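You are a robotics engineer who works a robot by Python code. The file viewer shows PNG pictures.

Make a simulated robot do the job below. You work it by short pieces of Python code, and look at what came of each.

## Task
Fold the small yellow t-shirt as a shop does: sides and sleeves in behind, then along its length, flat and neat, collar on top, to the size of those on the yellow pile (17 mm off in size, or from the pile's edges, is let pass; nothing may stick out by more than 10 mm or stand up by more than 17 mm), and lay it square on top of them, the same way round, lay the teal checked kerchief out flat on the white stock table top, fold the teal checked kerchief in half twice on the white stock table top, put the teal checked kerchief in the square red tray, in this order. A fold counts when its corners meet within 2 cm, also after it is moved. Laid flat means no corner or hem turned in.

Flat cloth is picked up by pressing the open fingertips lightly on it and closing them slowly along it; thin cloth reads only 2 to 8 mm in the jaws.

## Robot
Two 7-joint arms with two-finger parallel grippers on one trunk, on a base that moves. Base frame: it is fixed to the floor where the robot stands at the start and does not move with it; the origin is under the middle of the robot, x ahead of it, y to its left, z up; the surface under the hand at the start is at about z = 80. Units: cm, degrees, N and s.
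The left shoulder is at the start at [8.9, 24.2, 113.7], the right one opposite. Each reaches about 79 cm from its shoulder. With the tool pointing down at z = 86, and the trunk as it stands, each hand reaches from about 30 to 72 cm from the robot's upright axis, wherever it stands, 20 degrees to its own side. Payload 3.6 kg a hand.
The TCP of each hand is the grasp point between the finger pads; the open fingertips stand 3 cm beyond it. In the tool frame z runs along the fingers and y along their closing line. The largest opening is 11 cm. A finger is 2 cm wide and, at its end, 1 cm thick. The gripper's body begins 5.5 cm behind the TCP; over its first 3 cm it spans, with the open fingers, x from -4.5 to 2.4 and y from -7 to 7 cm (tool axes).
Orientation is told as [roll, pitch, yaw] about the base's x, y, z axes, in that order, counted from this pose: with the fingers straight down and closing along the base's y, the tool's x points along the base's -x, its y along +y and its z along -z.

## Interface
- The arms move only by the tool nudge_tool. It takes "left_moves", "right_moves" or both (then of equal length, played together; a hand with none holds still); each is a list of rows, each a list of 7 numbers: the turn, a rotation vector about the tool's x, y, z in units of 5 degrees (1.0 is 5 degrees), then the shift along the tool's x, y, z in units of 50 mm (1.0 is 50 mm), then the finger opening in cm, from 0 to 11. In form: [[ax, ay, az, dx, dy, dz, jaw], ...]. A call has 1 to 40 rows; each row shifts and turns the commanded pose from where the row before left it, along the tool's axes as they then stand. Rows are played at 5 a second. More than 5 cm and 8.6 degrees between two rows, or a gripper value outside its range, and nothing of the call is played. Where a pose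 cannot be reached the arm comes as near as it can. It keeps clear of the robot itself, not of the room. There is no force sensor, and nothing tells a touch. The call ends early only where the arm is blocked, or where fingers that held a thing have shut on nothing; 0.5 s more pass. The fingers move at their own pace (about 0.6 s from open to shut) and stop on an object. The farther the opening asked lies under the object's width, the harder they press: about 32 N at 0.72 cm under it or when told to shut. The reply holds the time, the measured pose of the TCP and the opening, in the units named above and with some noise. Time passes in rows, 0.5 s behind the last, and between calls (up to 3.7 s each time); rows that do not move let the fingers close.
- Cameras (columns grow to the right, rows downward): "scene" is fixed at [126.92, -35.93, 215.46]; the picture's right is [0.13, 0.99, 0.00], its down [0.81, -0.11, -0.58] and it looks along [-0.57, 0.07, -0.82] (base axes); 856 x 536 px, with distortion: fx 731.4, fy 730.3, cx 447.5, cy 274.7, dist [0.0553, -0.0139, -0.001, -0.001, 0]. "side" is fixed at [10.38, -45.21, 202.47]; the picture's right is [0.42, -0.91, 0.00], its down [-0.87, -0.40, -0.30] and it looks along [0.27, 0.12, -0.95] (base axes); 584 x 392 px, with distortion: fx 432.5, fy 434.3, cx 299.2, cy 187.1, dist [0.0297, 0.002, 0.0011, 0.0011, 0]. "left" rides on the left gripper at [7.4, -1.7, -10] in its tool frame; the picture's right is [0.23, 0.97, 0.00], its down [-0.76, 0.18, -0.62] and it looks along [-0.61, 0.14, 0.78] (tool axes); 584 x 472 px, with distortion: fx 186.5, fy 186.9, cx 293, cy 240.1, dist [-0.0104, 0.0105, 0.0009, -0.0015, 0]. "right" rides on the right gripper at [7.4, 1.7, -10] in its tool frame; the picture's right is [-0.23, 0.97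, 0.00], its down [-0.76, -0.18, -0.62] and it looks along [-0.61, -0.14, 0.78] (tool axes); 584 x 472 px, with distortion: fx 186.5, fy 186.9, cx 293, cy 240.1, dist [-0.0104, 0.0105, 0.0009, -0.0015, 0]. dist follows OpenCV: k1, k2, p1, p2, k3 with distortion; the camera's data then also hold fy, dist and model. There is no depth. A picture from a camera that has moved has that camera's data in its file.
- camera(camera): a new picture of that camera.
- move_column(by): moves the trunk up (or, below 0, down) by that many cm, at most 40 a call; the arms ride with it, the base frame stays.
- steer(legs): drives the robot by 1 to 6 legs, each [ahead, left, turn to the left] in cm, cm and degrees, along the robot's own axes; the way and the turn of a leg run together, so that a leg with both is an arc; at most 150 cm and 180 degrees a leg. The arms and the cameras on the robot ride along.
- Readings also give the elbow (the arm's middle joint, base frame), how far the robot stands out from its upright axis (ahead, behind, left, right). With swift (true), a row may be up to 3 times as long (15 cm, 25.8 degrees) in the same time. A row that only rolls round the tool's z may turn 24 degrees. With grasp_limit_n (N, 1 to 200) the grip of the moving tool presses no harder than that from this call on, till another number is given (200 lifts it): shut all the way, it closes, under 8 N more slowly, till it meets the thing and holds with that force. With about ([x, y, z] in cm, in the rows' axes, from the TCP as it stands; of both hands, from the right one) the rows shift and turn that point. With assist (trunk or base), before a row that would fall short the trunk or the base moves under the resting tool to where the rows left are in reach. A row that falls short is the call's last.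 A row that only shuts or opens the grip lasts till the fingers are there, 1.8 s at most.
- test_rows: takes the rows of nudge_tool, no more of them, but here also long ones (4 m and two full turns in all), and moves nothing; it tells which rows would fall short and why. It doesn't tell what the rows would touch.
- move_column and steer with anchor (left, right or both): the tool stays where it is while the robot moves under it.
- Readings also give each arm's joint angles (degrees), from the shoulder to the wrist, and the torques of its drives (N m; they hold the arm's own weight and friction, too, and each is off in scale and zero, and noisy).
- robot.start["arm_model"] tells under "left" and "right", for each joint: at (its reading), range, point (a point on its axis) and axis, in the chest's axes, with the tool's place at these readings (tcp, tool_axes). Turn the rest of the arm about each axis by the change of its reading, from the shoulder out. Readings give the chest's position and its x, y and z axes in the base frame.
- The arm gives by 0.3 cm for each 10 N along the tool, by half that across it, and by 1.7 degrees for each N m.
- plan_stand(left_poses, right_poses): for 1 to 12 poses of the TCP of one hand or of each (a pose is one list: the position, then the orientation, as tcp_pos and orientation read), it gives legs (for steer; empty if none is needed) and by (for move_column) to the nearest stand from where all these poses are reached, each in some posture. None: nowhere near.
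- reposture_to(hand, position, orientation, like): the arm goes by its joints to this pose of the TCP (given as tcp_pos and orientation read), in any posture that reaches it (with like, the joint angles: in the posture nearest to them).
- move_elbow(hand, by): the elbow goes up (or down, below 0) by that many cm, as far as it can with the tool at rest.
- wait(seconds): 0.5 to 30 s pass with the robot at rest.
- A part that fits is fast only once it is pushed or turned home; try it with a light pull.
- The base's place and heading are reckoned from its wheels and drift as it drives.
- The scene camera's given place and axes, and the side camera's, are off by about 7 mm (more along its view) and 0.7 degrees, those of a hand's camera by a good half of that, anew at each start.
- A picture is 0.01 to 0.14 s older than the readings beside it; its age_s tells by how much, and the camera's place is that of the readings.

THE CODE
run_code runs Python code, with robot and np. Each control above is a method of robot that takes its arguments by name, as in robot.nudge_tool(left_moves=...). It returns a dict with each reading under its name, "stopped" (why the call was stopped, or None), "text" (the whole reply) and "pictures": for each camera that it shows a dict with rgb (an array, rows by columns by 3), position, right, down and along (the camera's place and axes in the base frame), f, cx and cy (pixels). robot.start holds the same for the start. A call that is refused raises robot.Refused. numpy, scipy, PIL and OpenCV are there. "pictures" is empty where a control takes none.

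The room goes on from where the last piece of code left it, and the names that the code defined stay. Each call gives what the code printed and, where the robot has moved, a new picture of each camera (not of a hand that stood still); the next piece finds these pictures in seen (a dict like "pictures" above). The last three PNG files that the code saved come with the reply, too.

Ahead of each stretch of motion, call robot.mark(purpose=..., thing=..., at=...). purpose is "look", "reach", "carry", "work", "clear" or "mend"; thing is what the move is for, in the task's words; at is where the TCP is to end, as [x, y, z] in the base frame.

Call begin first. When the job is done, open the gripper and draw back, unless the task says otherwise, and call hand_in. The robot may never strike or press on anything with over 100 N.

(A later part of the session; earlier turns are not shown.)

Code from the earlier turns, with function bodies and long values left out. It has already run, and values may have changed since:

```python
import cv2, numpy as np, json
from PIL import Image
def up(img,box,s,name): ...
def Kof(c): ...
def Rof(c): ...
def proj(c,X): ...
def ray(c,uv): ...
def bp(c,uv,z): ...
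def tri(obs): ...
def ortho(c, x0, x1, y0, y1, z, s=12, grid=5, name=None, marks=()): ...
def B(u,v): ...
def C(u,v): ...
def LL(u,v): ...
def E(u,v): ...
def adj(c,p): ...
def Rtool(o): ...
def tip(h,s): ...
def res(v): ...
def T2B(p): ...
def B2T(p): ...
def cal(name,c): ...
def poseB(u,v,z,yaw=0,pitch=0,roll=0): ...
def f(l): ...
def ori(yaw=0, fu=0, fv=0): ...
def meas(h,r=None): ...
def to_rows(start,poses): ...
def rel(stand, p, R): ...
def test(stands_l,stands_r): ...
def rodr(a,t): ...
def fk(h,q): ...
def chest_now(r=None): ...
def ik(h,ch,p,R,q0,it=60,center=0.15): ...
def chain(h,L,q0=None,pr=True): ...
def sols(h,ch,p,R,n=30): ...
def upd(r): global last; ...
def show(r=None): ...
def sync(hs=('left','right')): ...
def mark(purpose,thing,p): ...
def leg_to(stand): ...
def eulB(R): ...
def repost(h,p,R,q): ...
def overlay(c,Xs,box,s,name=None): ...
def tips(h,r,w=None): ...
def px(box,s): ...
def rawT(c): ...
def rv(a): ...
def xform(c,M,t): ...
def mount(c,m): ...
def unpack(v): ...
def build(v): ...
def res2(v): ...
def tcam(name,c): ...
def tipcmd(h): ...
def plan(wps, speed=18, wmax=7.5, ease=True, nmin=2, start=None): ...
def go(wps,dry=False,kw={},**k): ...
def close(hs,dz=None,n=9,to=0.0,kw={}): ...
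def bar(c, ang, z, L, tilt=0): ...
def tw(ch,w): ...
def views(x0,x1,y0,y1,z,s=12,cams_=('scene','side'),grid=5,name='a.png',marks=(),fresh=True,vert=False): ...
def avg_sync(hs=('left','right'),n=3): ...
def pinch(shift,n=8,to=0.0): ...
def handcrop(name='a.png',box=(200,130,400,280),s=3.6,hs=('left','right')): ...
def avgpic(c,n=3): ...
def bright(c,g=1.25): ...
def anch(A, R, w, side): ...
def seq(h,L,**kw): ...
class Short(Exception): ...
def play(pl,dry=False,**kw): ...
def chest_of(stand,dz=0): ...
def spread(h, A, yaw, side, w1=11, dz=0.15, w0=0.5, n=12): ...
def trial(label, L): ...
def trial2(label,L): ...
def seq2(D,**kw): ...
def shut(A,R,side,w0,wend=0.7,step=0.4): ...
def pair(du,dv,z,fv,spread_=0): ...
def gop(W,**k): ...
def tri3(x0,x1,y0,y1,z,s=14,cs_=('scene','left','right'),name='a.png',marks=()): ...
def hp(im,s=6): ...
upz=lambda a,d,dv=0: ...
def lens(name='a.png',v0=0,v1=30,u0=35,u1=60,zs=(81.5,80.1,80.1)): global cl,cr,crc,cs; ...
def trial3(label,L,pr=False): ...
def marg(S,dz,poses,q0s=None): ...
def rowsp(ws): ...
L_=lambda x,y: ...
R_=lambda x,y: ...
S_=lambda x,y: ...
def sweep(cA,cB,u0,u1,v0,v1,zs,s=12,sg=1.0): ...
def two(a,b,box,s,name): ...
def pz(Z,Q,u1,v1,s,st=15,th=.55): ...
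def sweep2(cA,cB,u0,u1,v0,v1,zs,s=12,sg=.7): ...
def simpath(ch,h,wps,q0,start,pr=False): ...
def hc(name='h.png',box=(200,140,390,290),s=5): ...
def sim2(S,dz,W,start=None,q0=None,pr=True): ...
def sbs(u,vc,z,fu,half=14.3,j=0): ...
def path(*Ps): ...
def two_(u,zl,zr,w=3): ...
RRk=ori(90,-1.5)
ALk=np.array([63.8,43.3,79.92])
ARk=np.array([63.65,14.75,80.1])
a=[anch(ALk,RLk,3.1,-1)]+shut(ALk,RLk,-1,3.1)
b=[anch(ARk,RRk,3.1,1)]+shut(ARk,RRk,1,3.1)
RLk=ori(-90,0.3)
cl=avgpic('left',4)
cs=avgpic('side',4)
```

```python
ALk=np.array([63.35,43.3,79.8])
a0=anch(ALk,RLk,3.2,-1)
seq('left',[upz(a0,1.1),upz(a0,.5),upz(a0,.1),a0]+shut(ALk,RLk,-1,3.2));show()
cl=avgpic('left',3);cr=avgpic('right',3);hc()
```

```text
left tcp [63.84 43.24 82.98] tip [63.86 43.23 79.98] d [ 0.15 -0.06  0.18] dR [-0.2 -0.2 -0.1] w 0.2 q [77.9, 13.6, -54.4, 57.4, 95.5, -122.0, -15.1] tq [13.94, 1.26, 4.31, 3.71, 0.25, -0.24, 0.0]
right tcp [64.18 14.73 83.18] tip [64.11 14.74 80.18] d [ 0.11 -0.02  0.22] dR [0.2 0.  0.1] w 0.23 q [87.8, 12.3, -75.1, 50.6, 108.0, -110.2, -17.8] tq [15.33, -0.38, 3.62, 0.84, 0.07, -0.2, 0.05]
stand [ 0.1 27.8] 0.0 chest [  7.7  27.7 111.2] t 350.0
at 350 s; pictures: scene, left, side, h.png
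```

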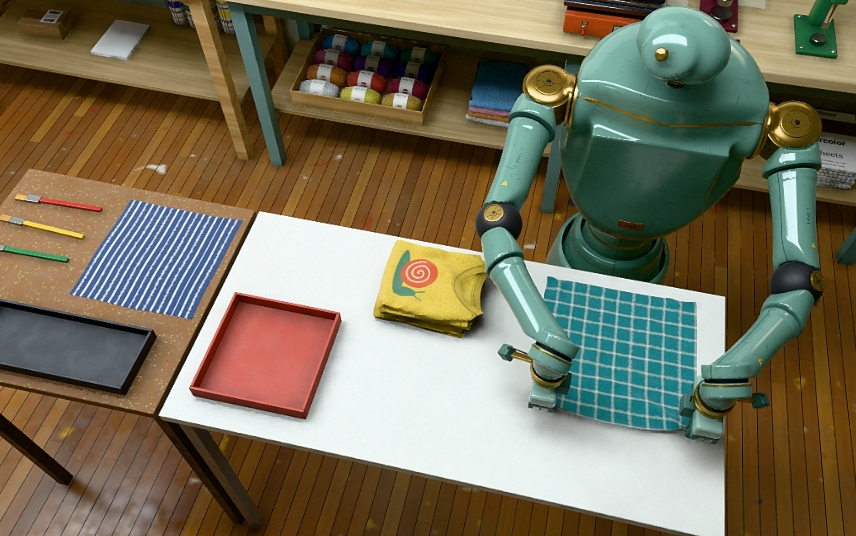

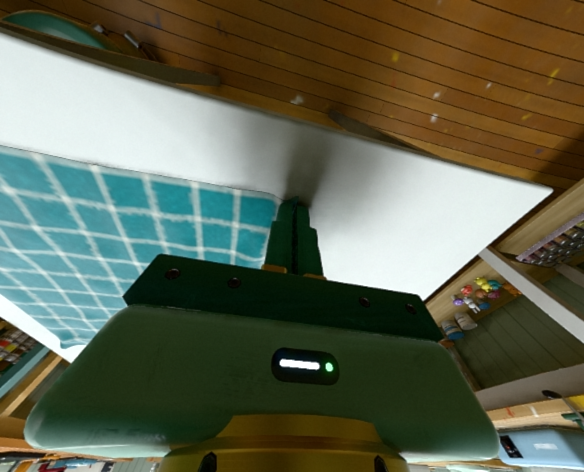

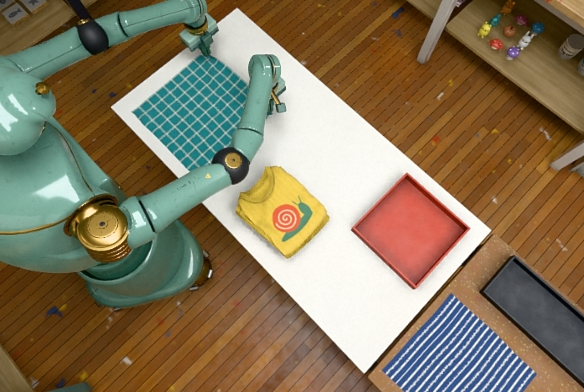

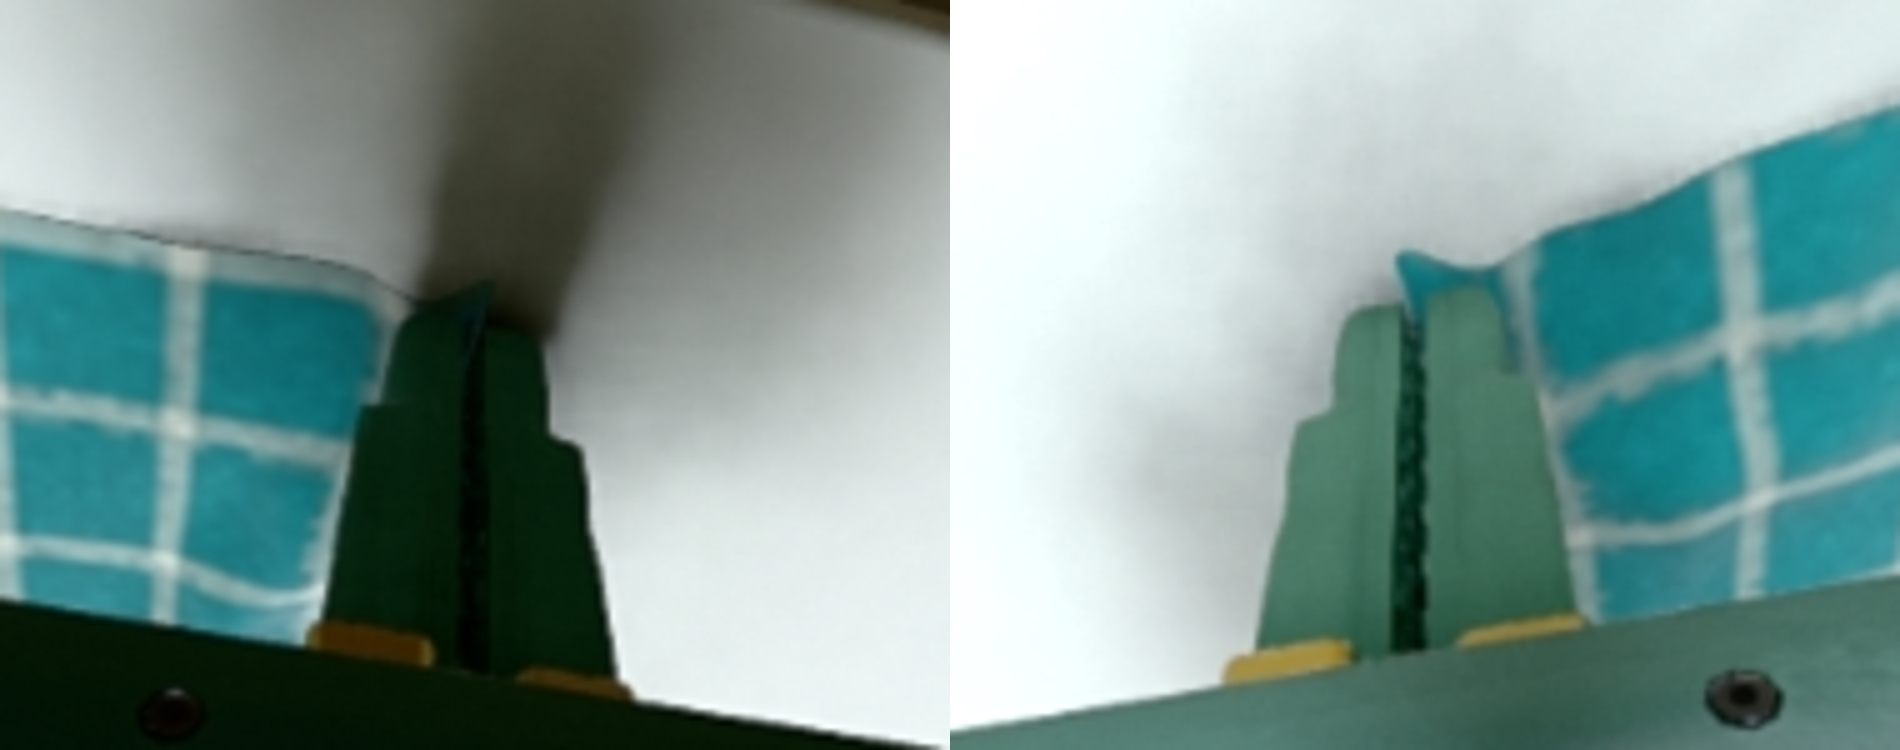

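```python
mark('work','teal checked kerchief',(33.6,41.9,83.9))
def f1(u,z,fu,s,du=0.35): return {'left':((u,43.3-1.4*s,z),ori(-90,fu),0),'right':((u+du,14.75-1.7*s,z+.15),ori(90,fu),0)}
go(path(f1(62.3,82,1,.05),f1(57.5,87.3,4,.25),f1(52,92.2,9,.45)),speed=13)
upd(robot.steer(legs=[leg_to((-5.0,27.3,0))]));sync();show()
go(path(f1(43,88.8,16,.8),f1(36.8,82.8,22,1,.5)),speed=10);show()
cc=avgpic('scene',4);cs=avgpic('side',4);cl=avgpic('left',4);cr=avgpic('right',4)
a=ortho(cc,28,55,8,48,80,22,5);b=ortho(cs,28,55,8,48,80,22,5)
Image.fromarray(np.hstack([a,b])).save('o.png');hc(box=(190,130,400,290),s=4)
```

```text
left tcp [46.55 42.14 95.06] tip [47.01 42.13 92.1 ] d [0. 0. 0.] dR [0. 0. 0.] w 0.2 q [87.7, 34.2, -64.9, 107.6, 123.6, -134.1, 26.5] tq [14.13, 1.56, 8.01, 1.34, 0.03, -0.16, -0.07]
right tcp [46.92 13.52 95.24] tip [47.39 13.53 92.28] d [0. 0. 0.] dR [0. 0. 0.] w 0.2 q [99.6, 35.0, -79.7, 106.1, 120.9, -117.8, 19.5] tq [15.02, -0.71, 7.25, -0.44, -0.05, -0.2, 0.06]
stand [-5.5 27. ] 0.0 chest [  2.7  27.1 111.2] t 353.6
left tcp [35.6  41.88 85.57] tip [36.71 41.9  82.78] d [-0.08 -0.02 -0.01] dR [0.3 0.2 0.1] w 0.2 q [67.7, 41.4, -71.7, 138.2, 92.6, -130.4, 41.3] tq [10.19, 1.84, 6.45, 2.38, -0.19, -0.21, -0.12]
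right tcp [36.14 12.99 85.82] tip [37.26 13.   83.04] d [-0.04 -0.06  0.09] dR [ 0.2 -0.  -0.1] w 0.2 q [85.4, 42.7, -89.4, 137.3, 88.7, -114.0, 41.2] tq [10.77, 0.84, 5.56, 1.5, -0.42, -0.43, 0.09]
stand [-5.5 27. ] 0.0 chest [  2.6  27.1 111.2] t 356.0
at 356 s; pictures: scene, right, left, side, o.png, h.png
```

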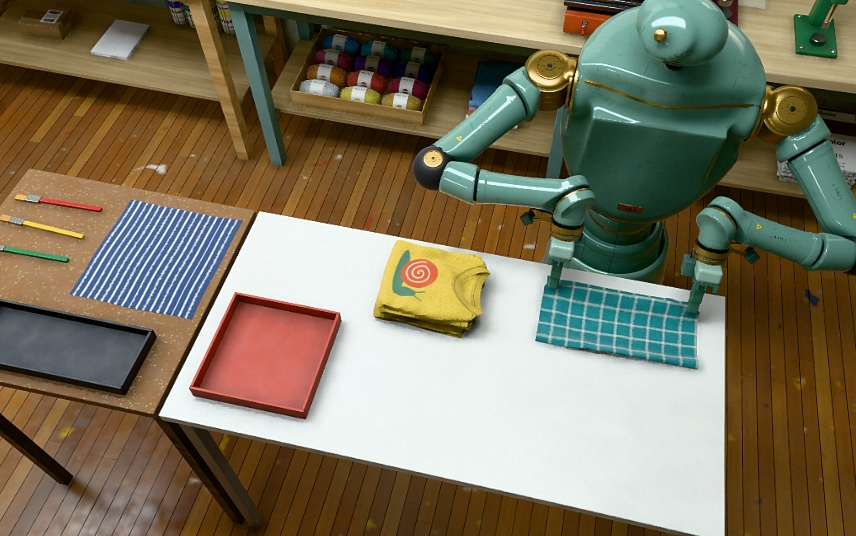

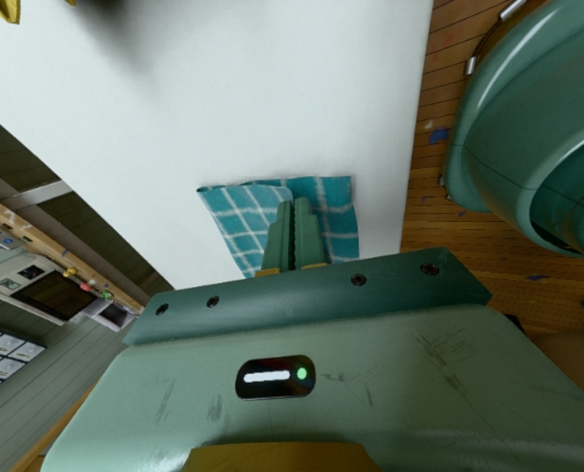

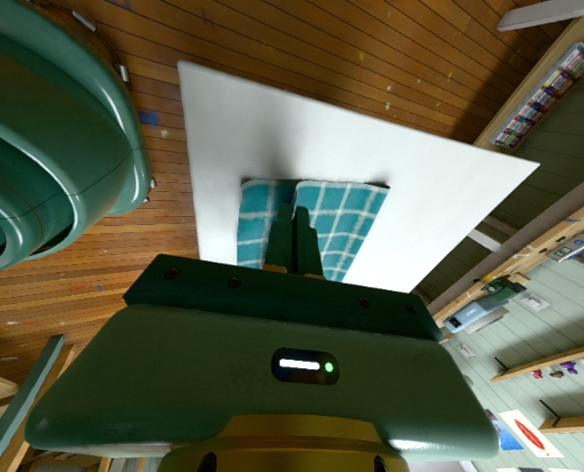

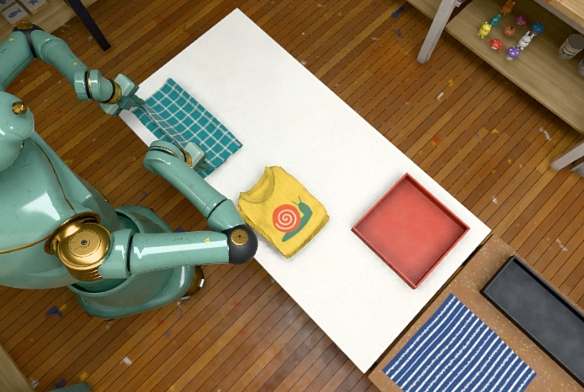

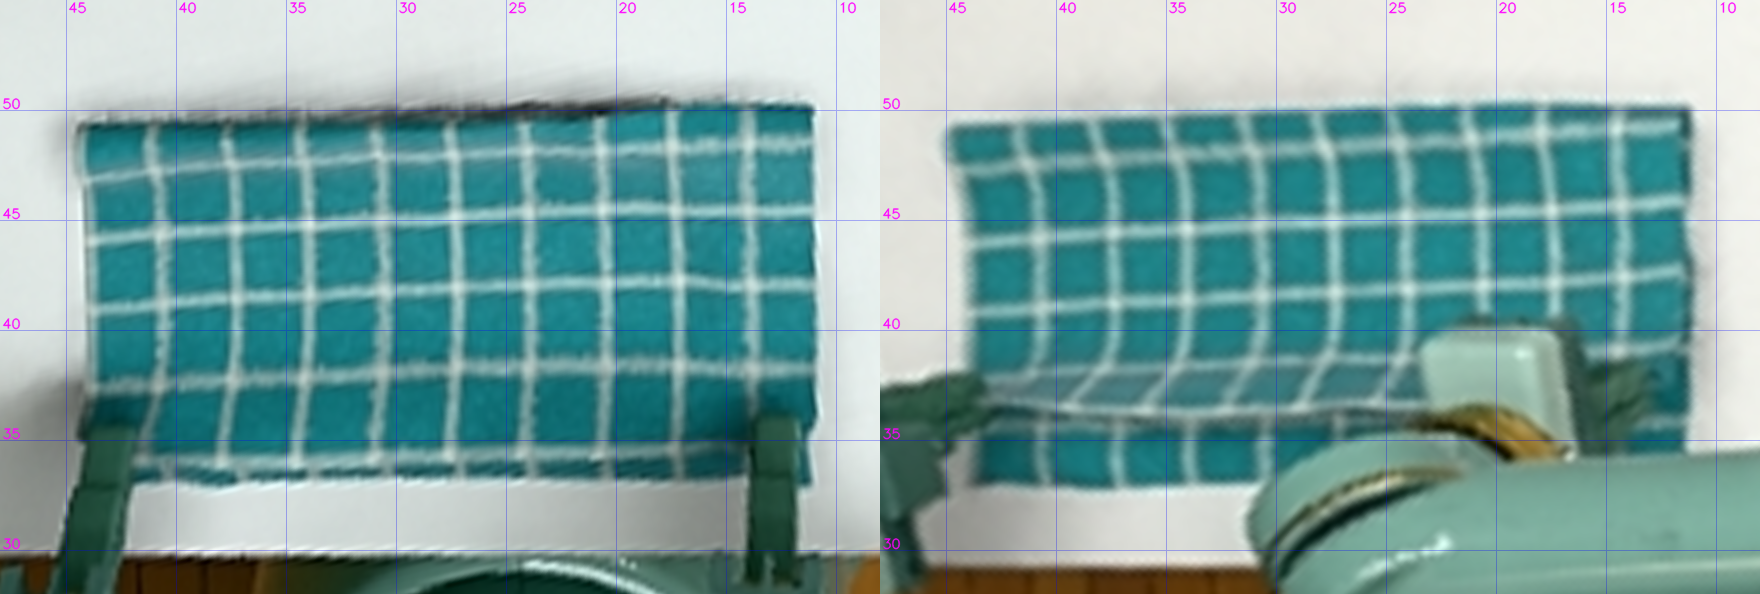

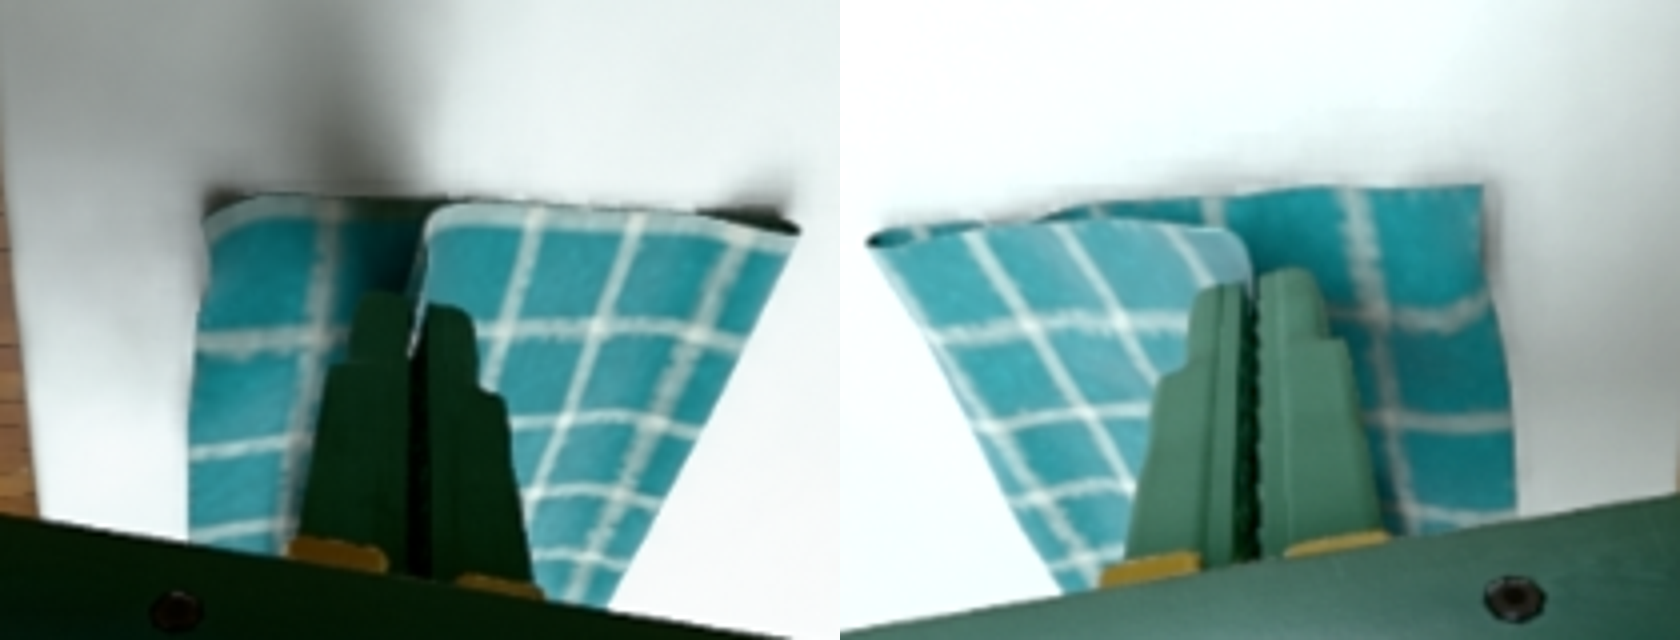

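```python
go({'left':[((35.3,41.9,81.9),ori(-90,22),0),((34.4,41.9,81.15),ori(-90,22),0)],'right':[((35.7,13.0,82.1),ori(90,22),0),((34.75,13.0,81.35),ori(90,22),0)]},speed=5);show()
cc=avgpic('scene',4);cs=avgpic('side',4);cl=avgpic('left',4);cr=avgpic('right',4)
a=ortho(cc,28,55,8,48,80,22,1);b=ortho(cs,28,55,8,48,80,22,1)
Image.fromarray(np.hstack([a,b])).save('o.png');hc(box=(190,130,400,290),s=4)
Image.fromarray(np.hstack([ortho(cl,30,52,36,47,80.05,45,1),ortho(bright(cr),30,52,8,19,80.05,45,1)])).save('o2.png')
```

```text
left tcp [33.26 41.91 83.98] tip [34.37 41.93 81.19] d [-0.02  0.01  0.05] dR [0.3 0.3 0.1] w 0.2 q [64.9, 42.1, -74.7, 141.5, 88.7, -130.9, 44.4] tq [8.9, 2.78, 6.25, 2.81, -0.32, -0.28, -0.1]
right tcp [33.59 12.95 84.18] tip [34.71 12.96 81.4 ] d [-0.04 -0.05  0.05] dR [ 0.2 -0.  -0.1] w 0.2 q [82.9, 42.7, -92.5, 141.0, 85.0, -115.6, 46.0] tq [9.96, 0.13, 5.45, 1.57, -0.32, -0.36, 0.03]
stand [-5.5 27. ] 0.0 chest [  2.6  27.1 111.2] t 357.7
at 358 s; pictures: scene, right, left, side, o.png, h.png, o2.png
```

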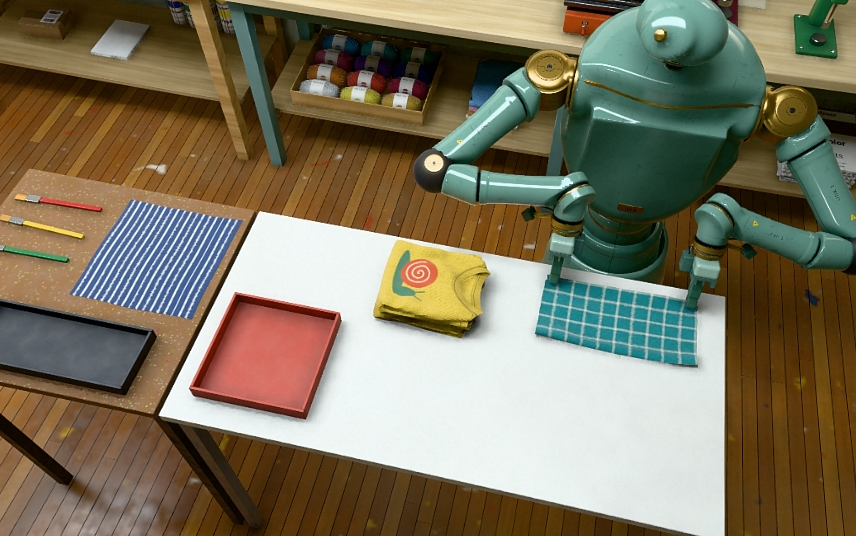

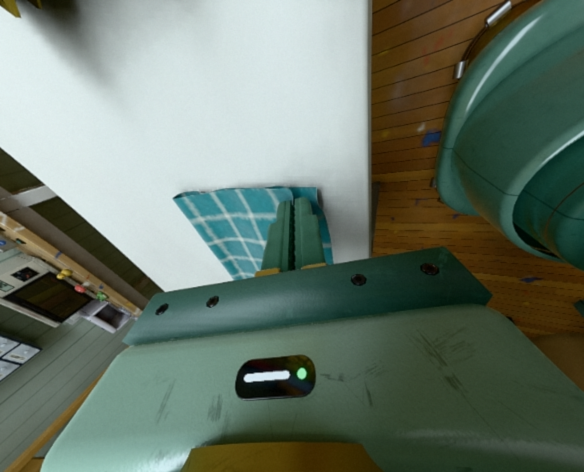

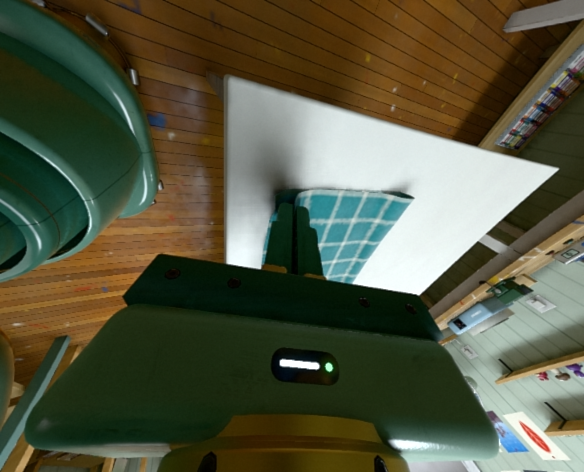

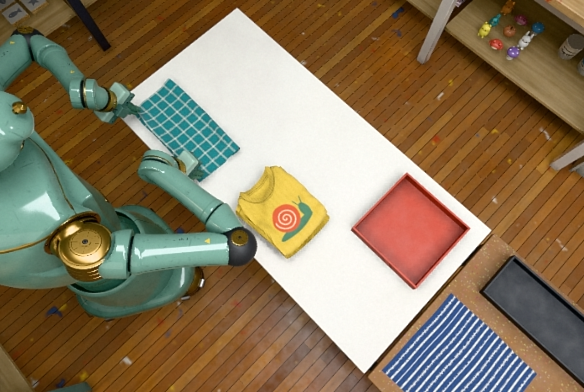

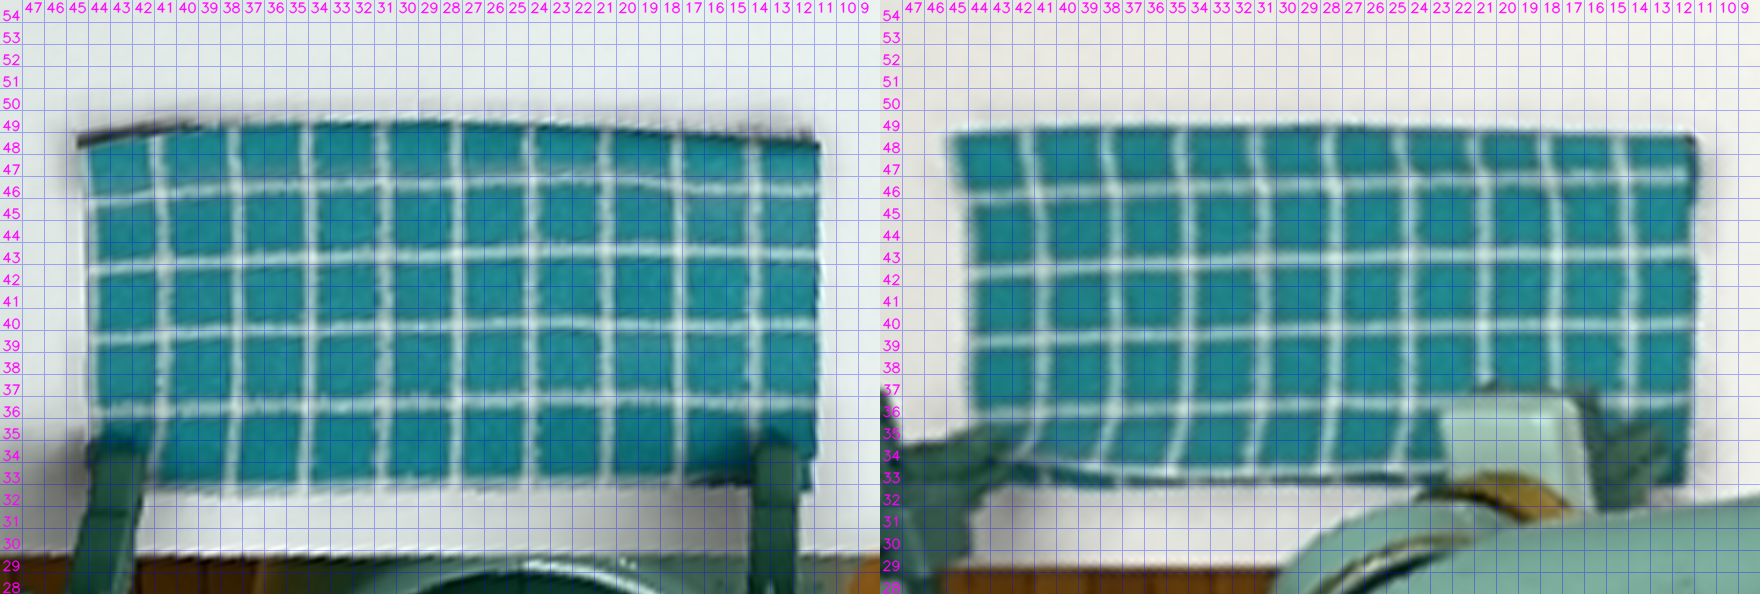

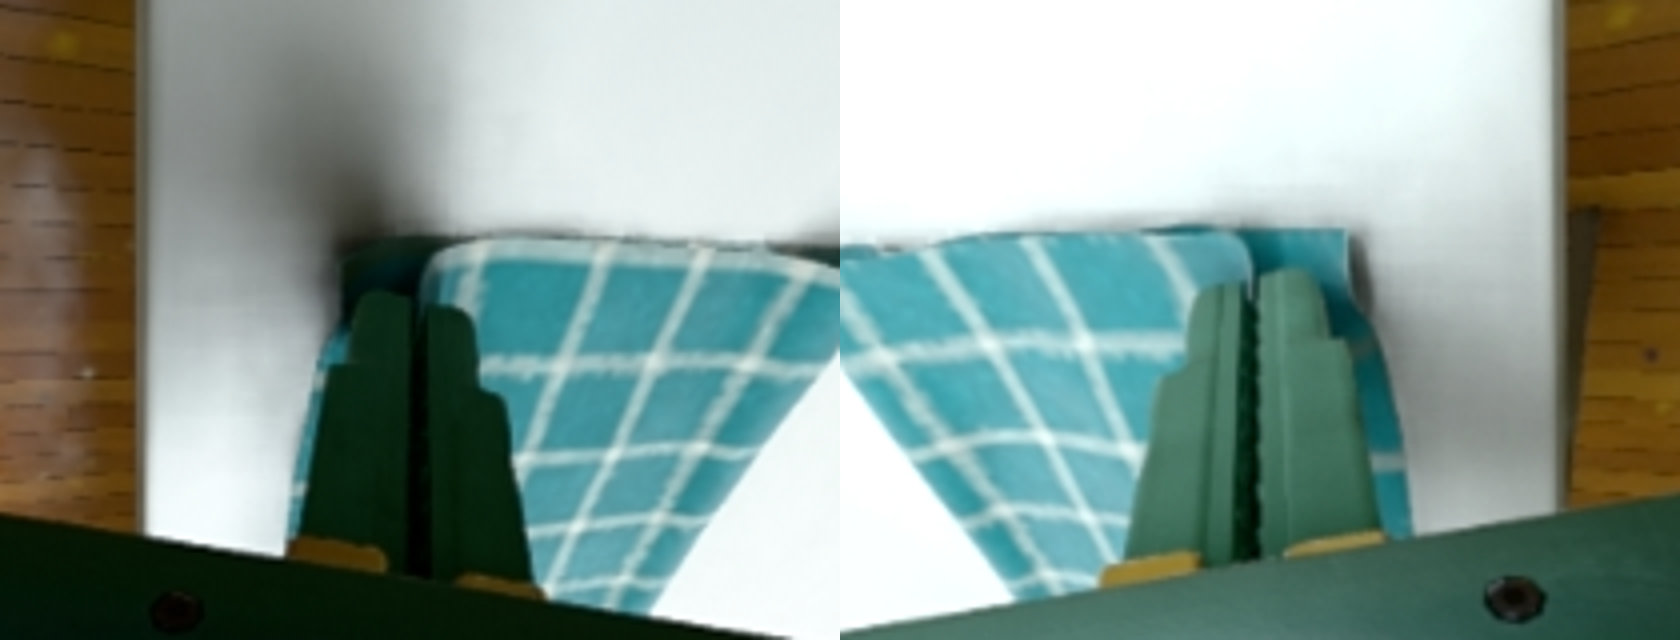

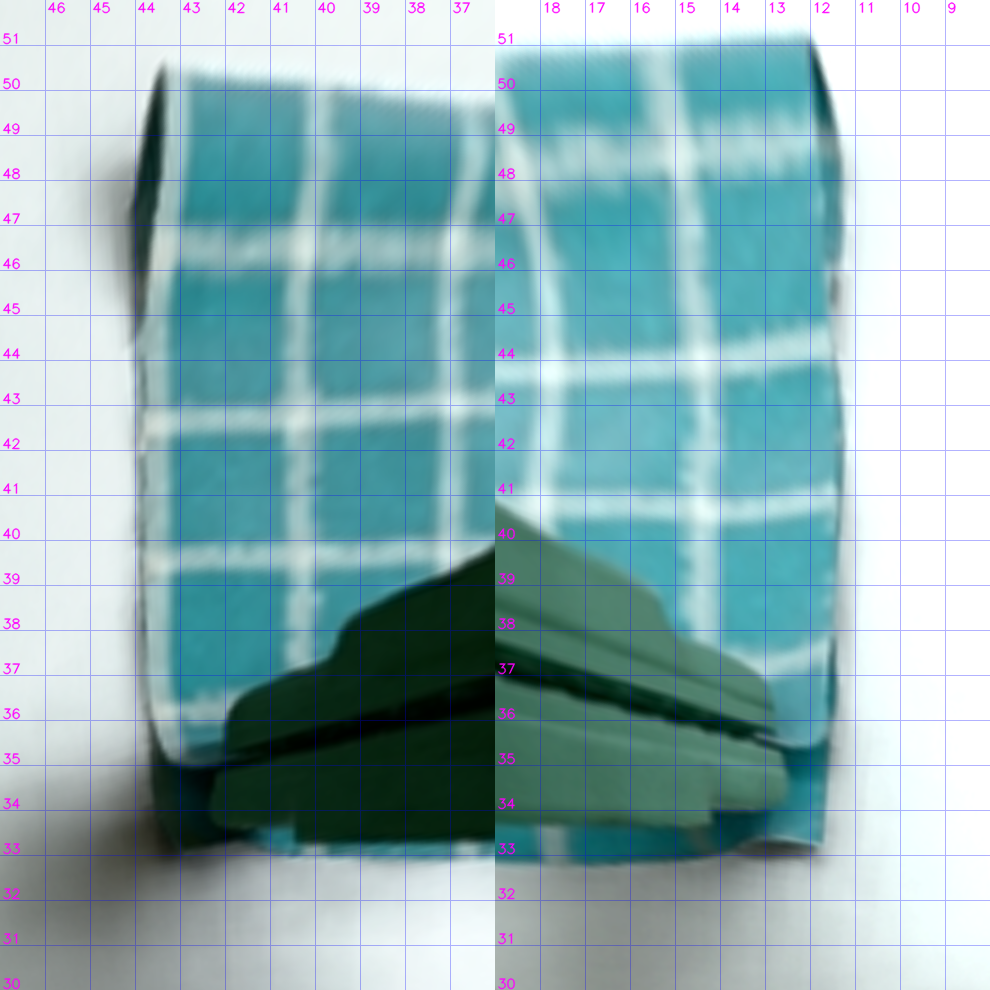

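```python
mark('clear','teal checked kerchief',(36,41.9,91))
D={'left':[],'right':[]}
for w,fu,zz in ((0.8,21,81.1),(1.6,19,81.05),(2.4,16,81.05),(3.1,13,81.1),(3.6,10,81.2)):
    for h,u_,v_,yaw,dz in (('left',34.3,41.9,-90,0),('right',34.55,13.0,90,.2)):
        R=ori(yaw,fu,0);c_,s_=np.cos(np.radians(fu)),np.sin(np.radians(fu))
        D[h].append((np.array([u_-w/2*c_,v_,zz+dz+w/2*s_]),R,w))
seq2(D)
go(path(sbs(32.6,27.45,84,7,14.45,3.6),sbs(36,27.45,89,2,14.45,3.6)),speed=14)
show()
cc=avgpic('scene',6);cs=avgpic('side',6);cl=avgpic('left',6);cr=avgpic('right',6)
a=ortho(cc,28,55,8,48,80,22,5);b=ortho(cs,28,55,8,48,80,22,5)
Image.fromarray(np.hstack([a,b])).save('o.png');hc(box=(190,120,400,290),s=4)
Image.fromarray(np.hstack([ortho(cl,30,52,36,47,80.05,45,1),ortho(bright(cr),30,52,8,19,80.05,45,1)])).save('o2.png')
```

```text
left tcp [35.82 41.87 92.06] tip [35.93 41.87 89.06] d [-0.08 -0.03  0.06] dR [ 0.1 -0.1 -0. ] w 3.6 q [86.5, 40.2, -71.0, 127.1, 130.1, -130.7, 41.1] tq [11.68, 1.57, 7.38, 0.59, -0.11, -0.05, -0.05]
right tcp [35.82 12.96 92.06] tip [35.93 12.95 89.06] d [-0.08 -0.04  0.06] dR [-0.1 -0.1  0.3] w 3.6 q [99.2, 41.5, -85.2, 127.0, 124.9, -114.4, 32.9] tq [11.83, -0.57, 6.18, -0.29, -0.09, -0.1, 0.09]
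stand [-5.5 27. ] 0.0 chest [  2.7  27.1 111.2] t 360.7
at 361 s; pictures: scene, right, left, side, o.png, h.png, o2.png
```

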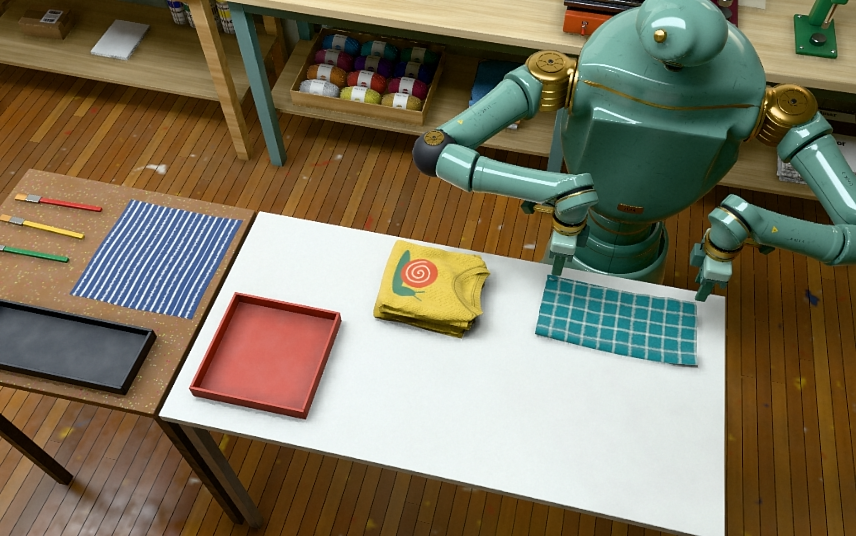

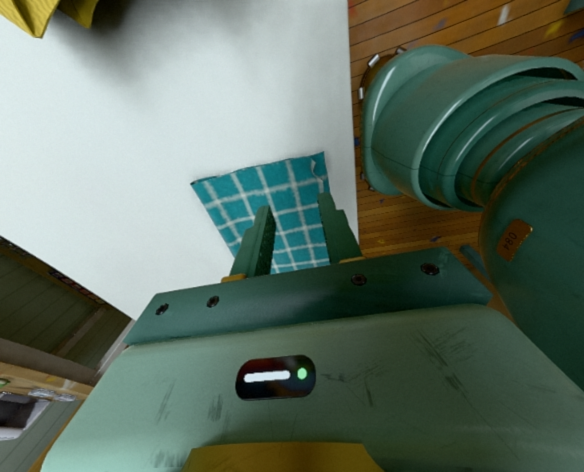

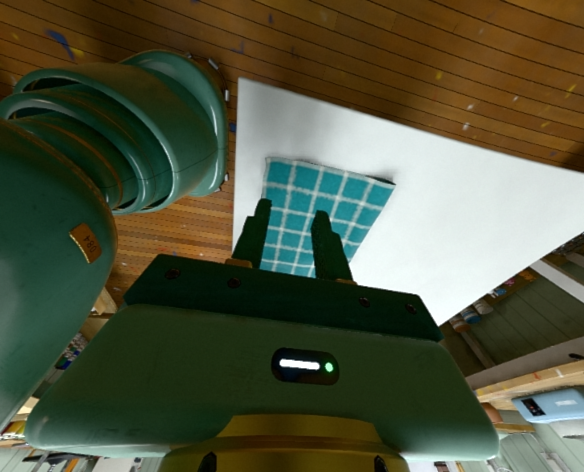

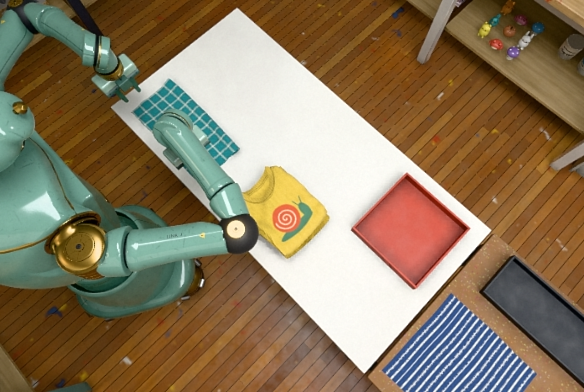

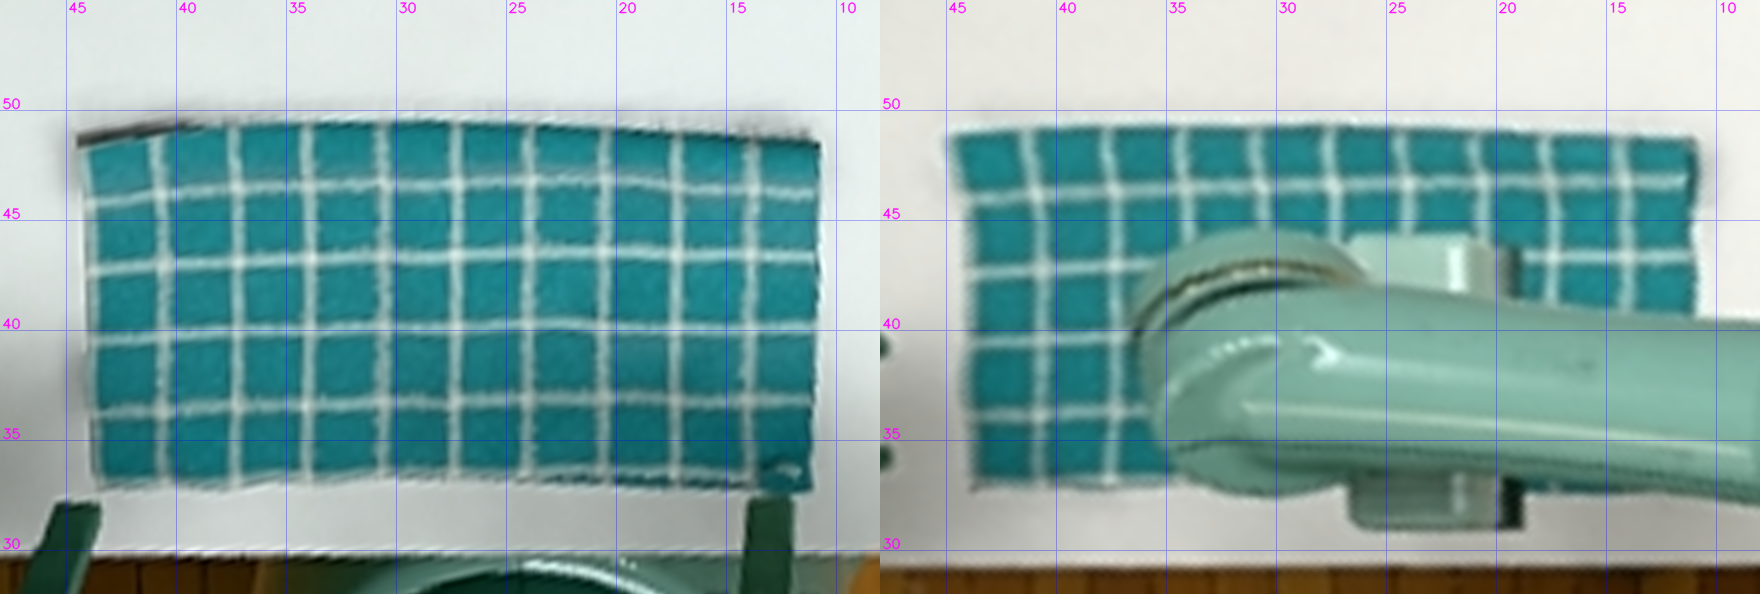

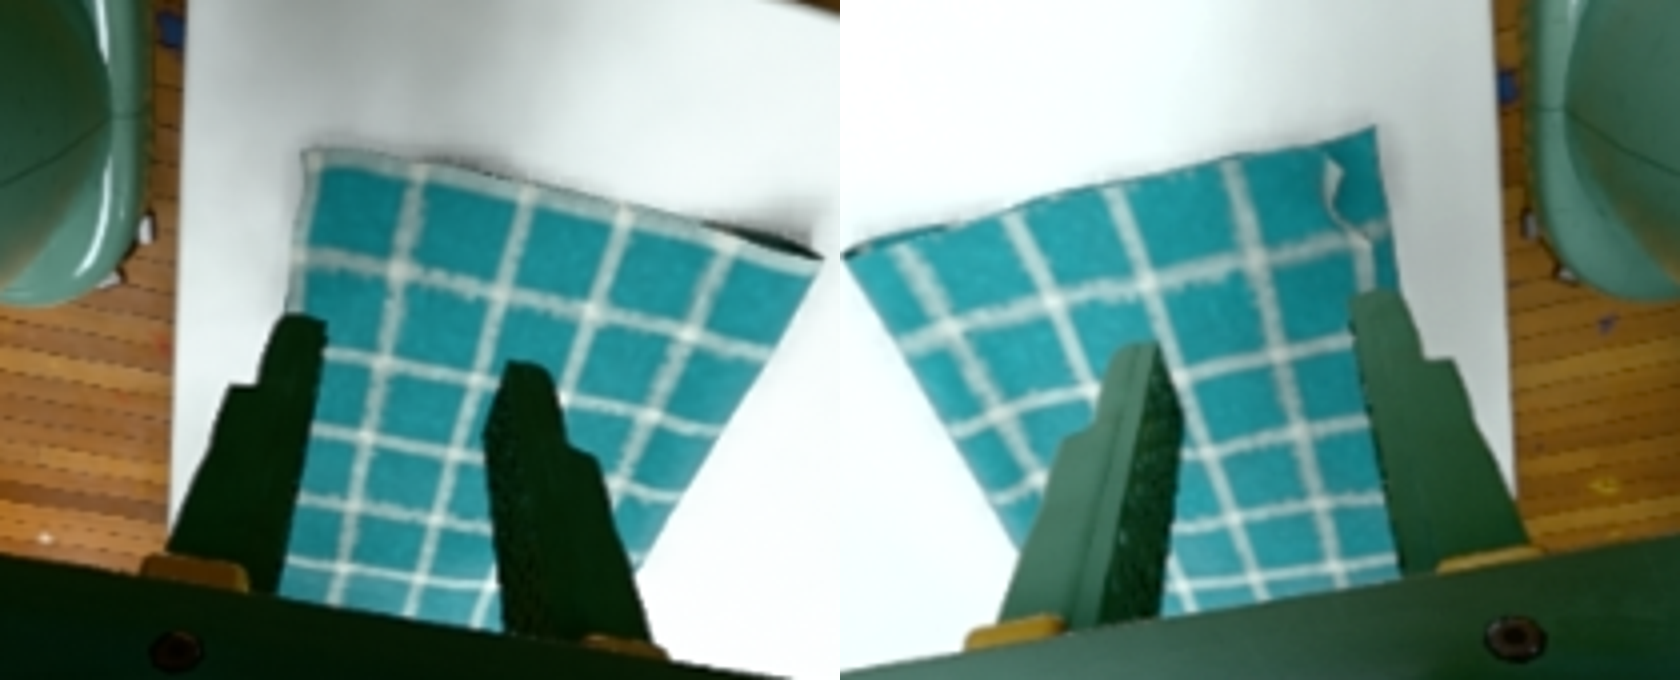

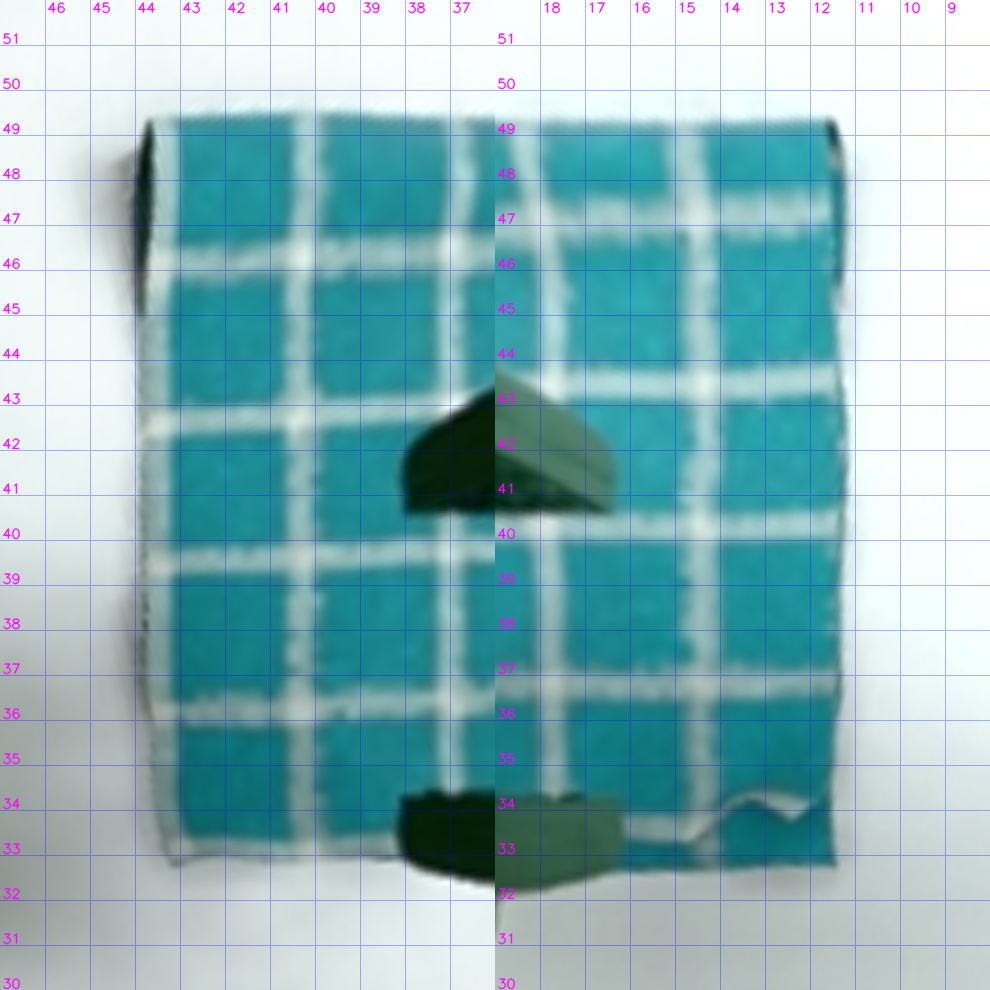

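```python
cc=avgpic('scene',12);cr=avgpic('right',12)
up(bright(cr)['rgb'],(295,142,345,195),18,'r.png')
Image.fromarray(np.hstack([ortho(c,30,40,9,19,80.1,70,1) for c in (bright(cr),cc)])).save('o.png')
```

```text
at 361 s; pictures: r.png, o.png
```

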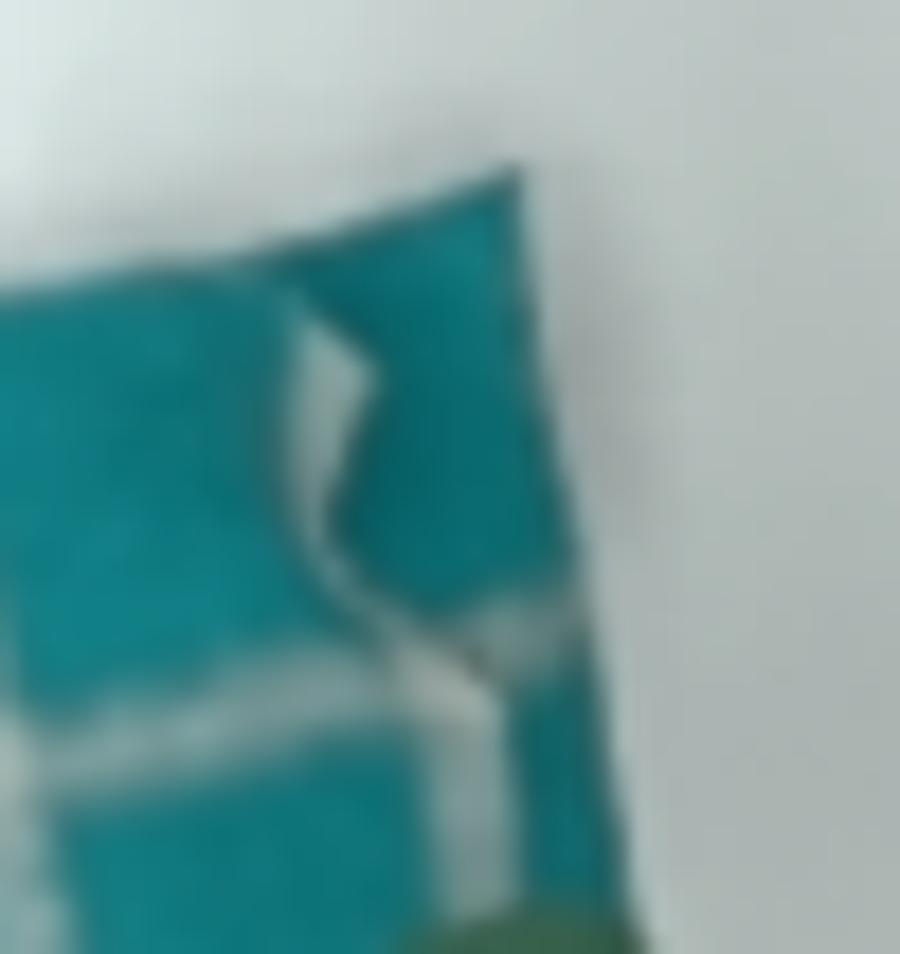

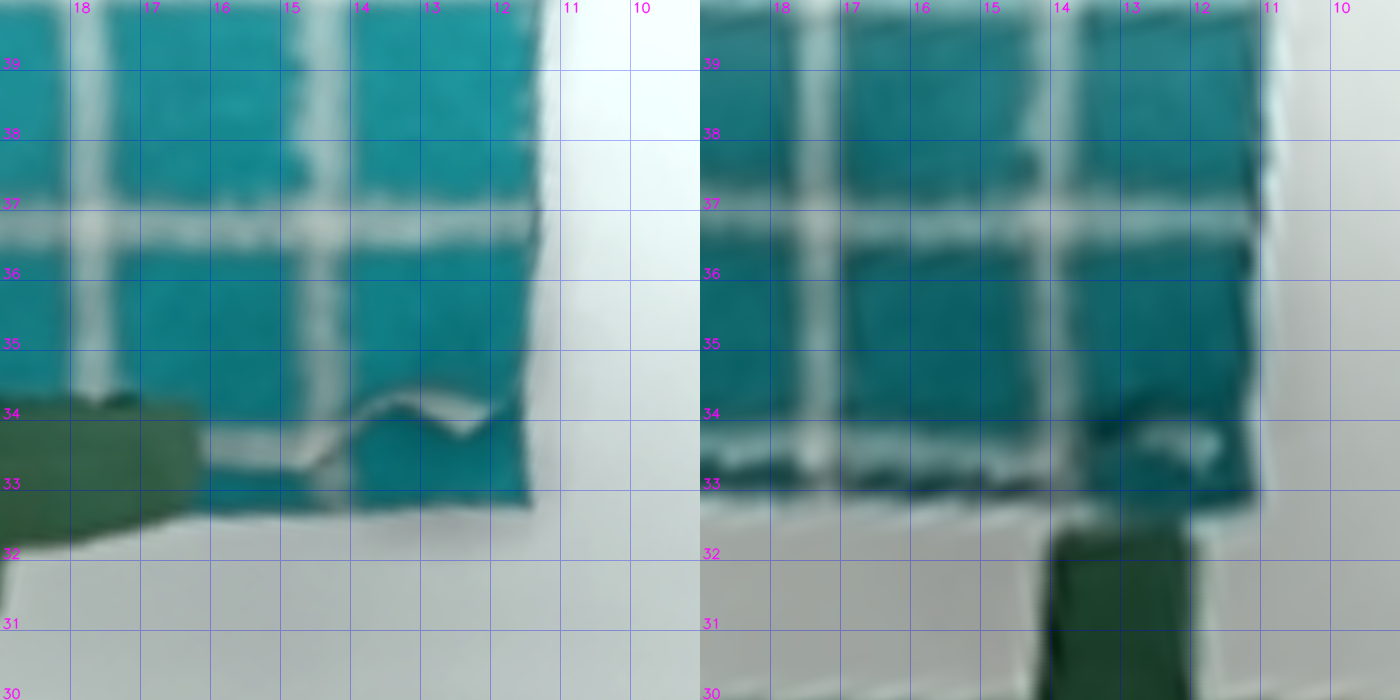

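```python
mark('work','teal checked kerchief',(35.6,12.7,83.4))
R=ori(90,3)
# near finger is side +1 of the right hand at yaw 90
P=lambda uf,z:anch((uf,12.65,z),R,3.6,1)
go({'right':[P(36.4,83),P(36.3,80.65)]},speed=12)
seq('right',[P(35.9,80.62),P(35.3,80.62),P(34.7,80.58),P(34.3,80.45),P(34.15,80.3),P(33.9,80.3),P(33.7,80.3)]);show()
mark('clear','teal checked kerchief',(35,13,88))
go({'right':[P(33.7,82),anch((33.6,12.8,85.5),ori(70,1),3.4,1)]},speed=12)
cc=avgpic('scene',8);cr=avgpic('right',8)
Image.fromarray(np.hstack([ortho(c,30,51,8,20,80.1,48,1) for c in (bright(cr),cc)])).save('o.png')
```

```text
left tcp [35.84 41.88 92.01] tip [35.95 41.88 89.01] d [-0.05 -0.02  0.01] dR [ 0.1 -0.1 -0. ] w 3.6 q [86.5, 40.2, -71.0, 127.2, 130.1, -130.7, 41.1] tq [12.09, 1.34, 7.15, 1.1, 0.0, -0.01, -0.15]
right tcp [35.38 12.59 83.5 ] tip [35.53 12.59 80.5 ] d [ 0.04 -0.06  0.11] dR [0.1 0.  0.1] w 3.6 q [84.5, 42.2, -86.6, 126.6, 106.4, -110.1, 29.4] tq [11.17, 0.81, 5.29, 1.4, 0.08, -0.12, 0.08]
stand [-5.5 27. ] 0.0 chest [  2.7  27.2 111.1] t 364.0
at 366 s; pictures: scene, right, side, o.png
```

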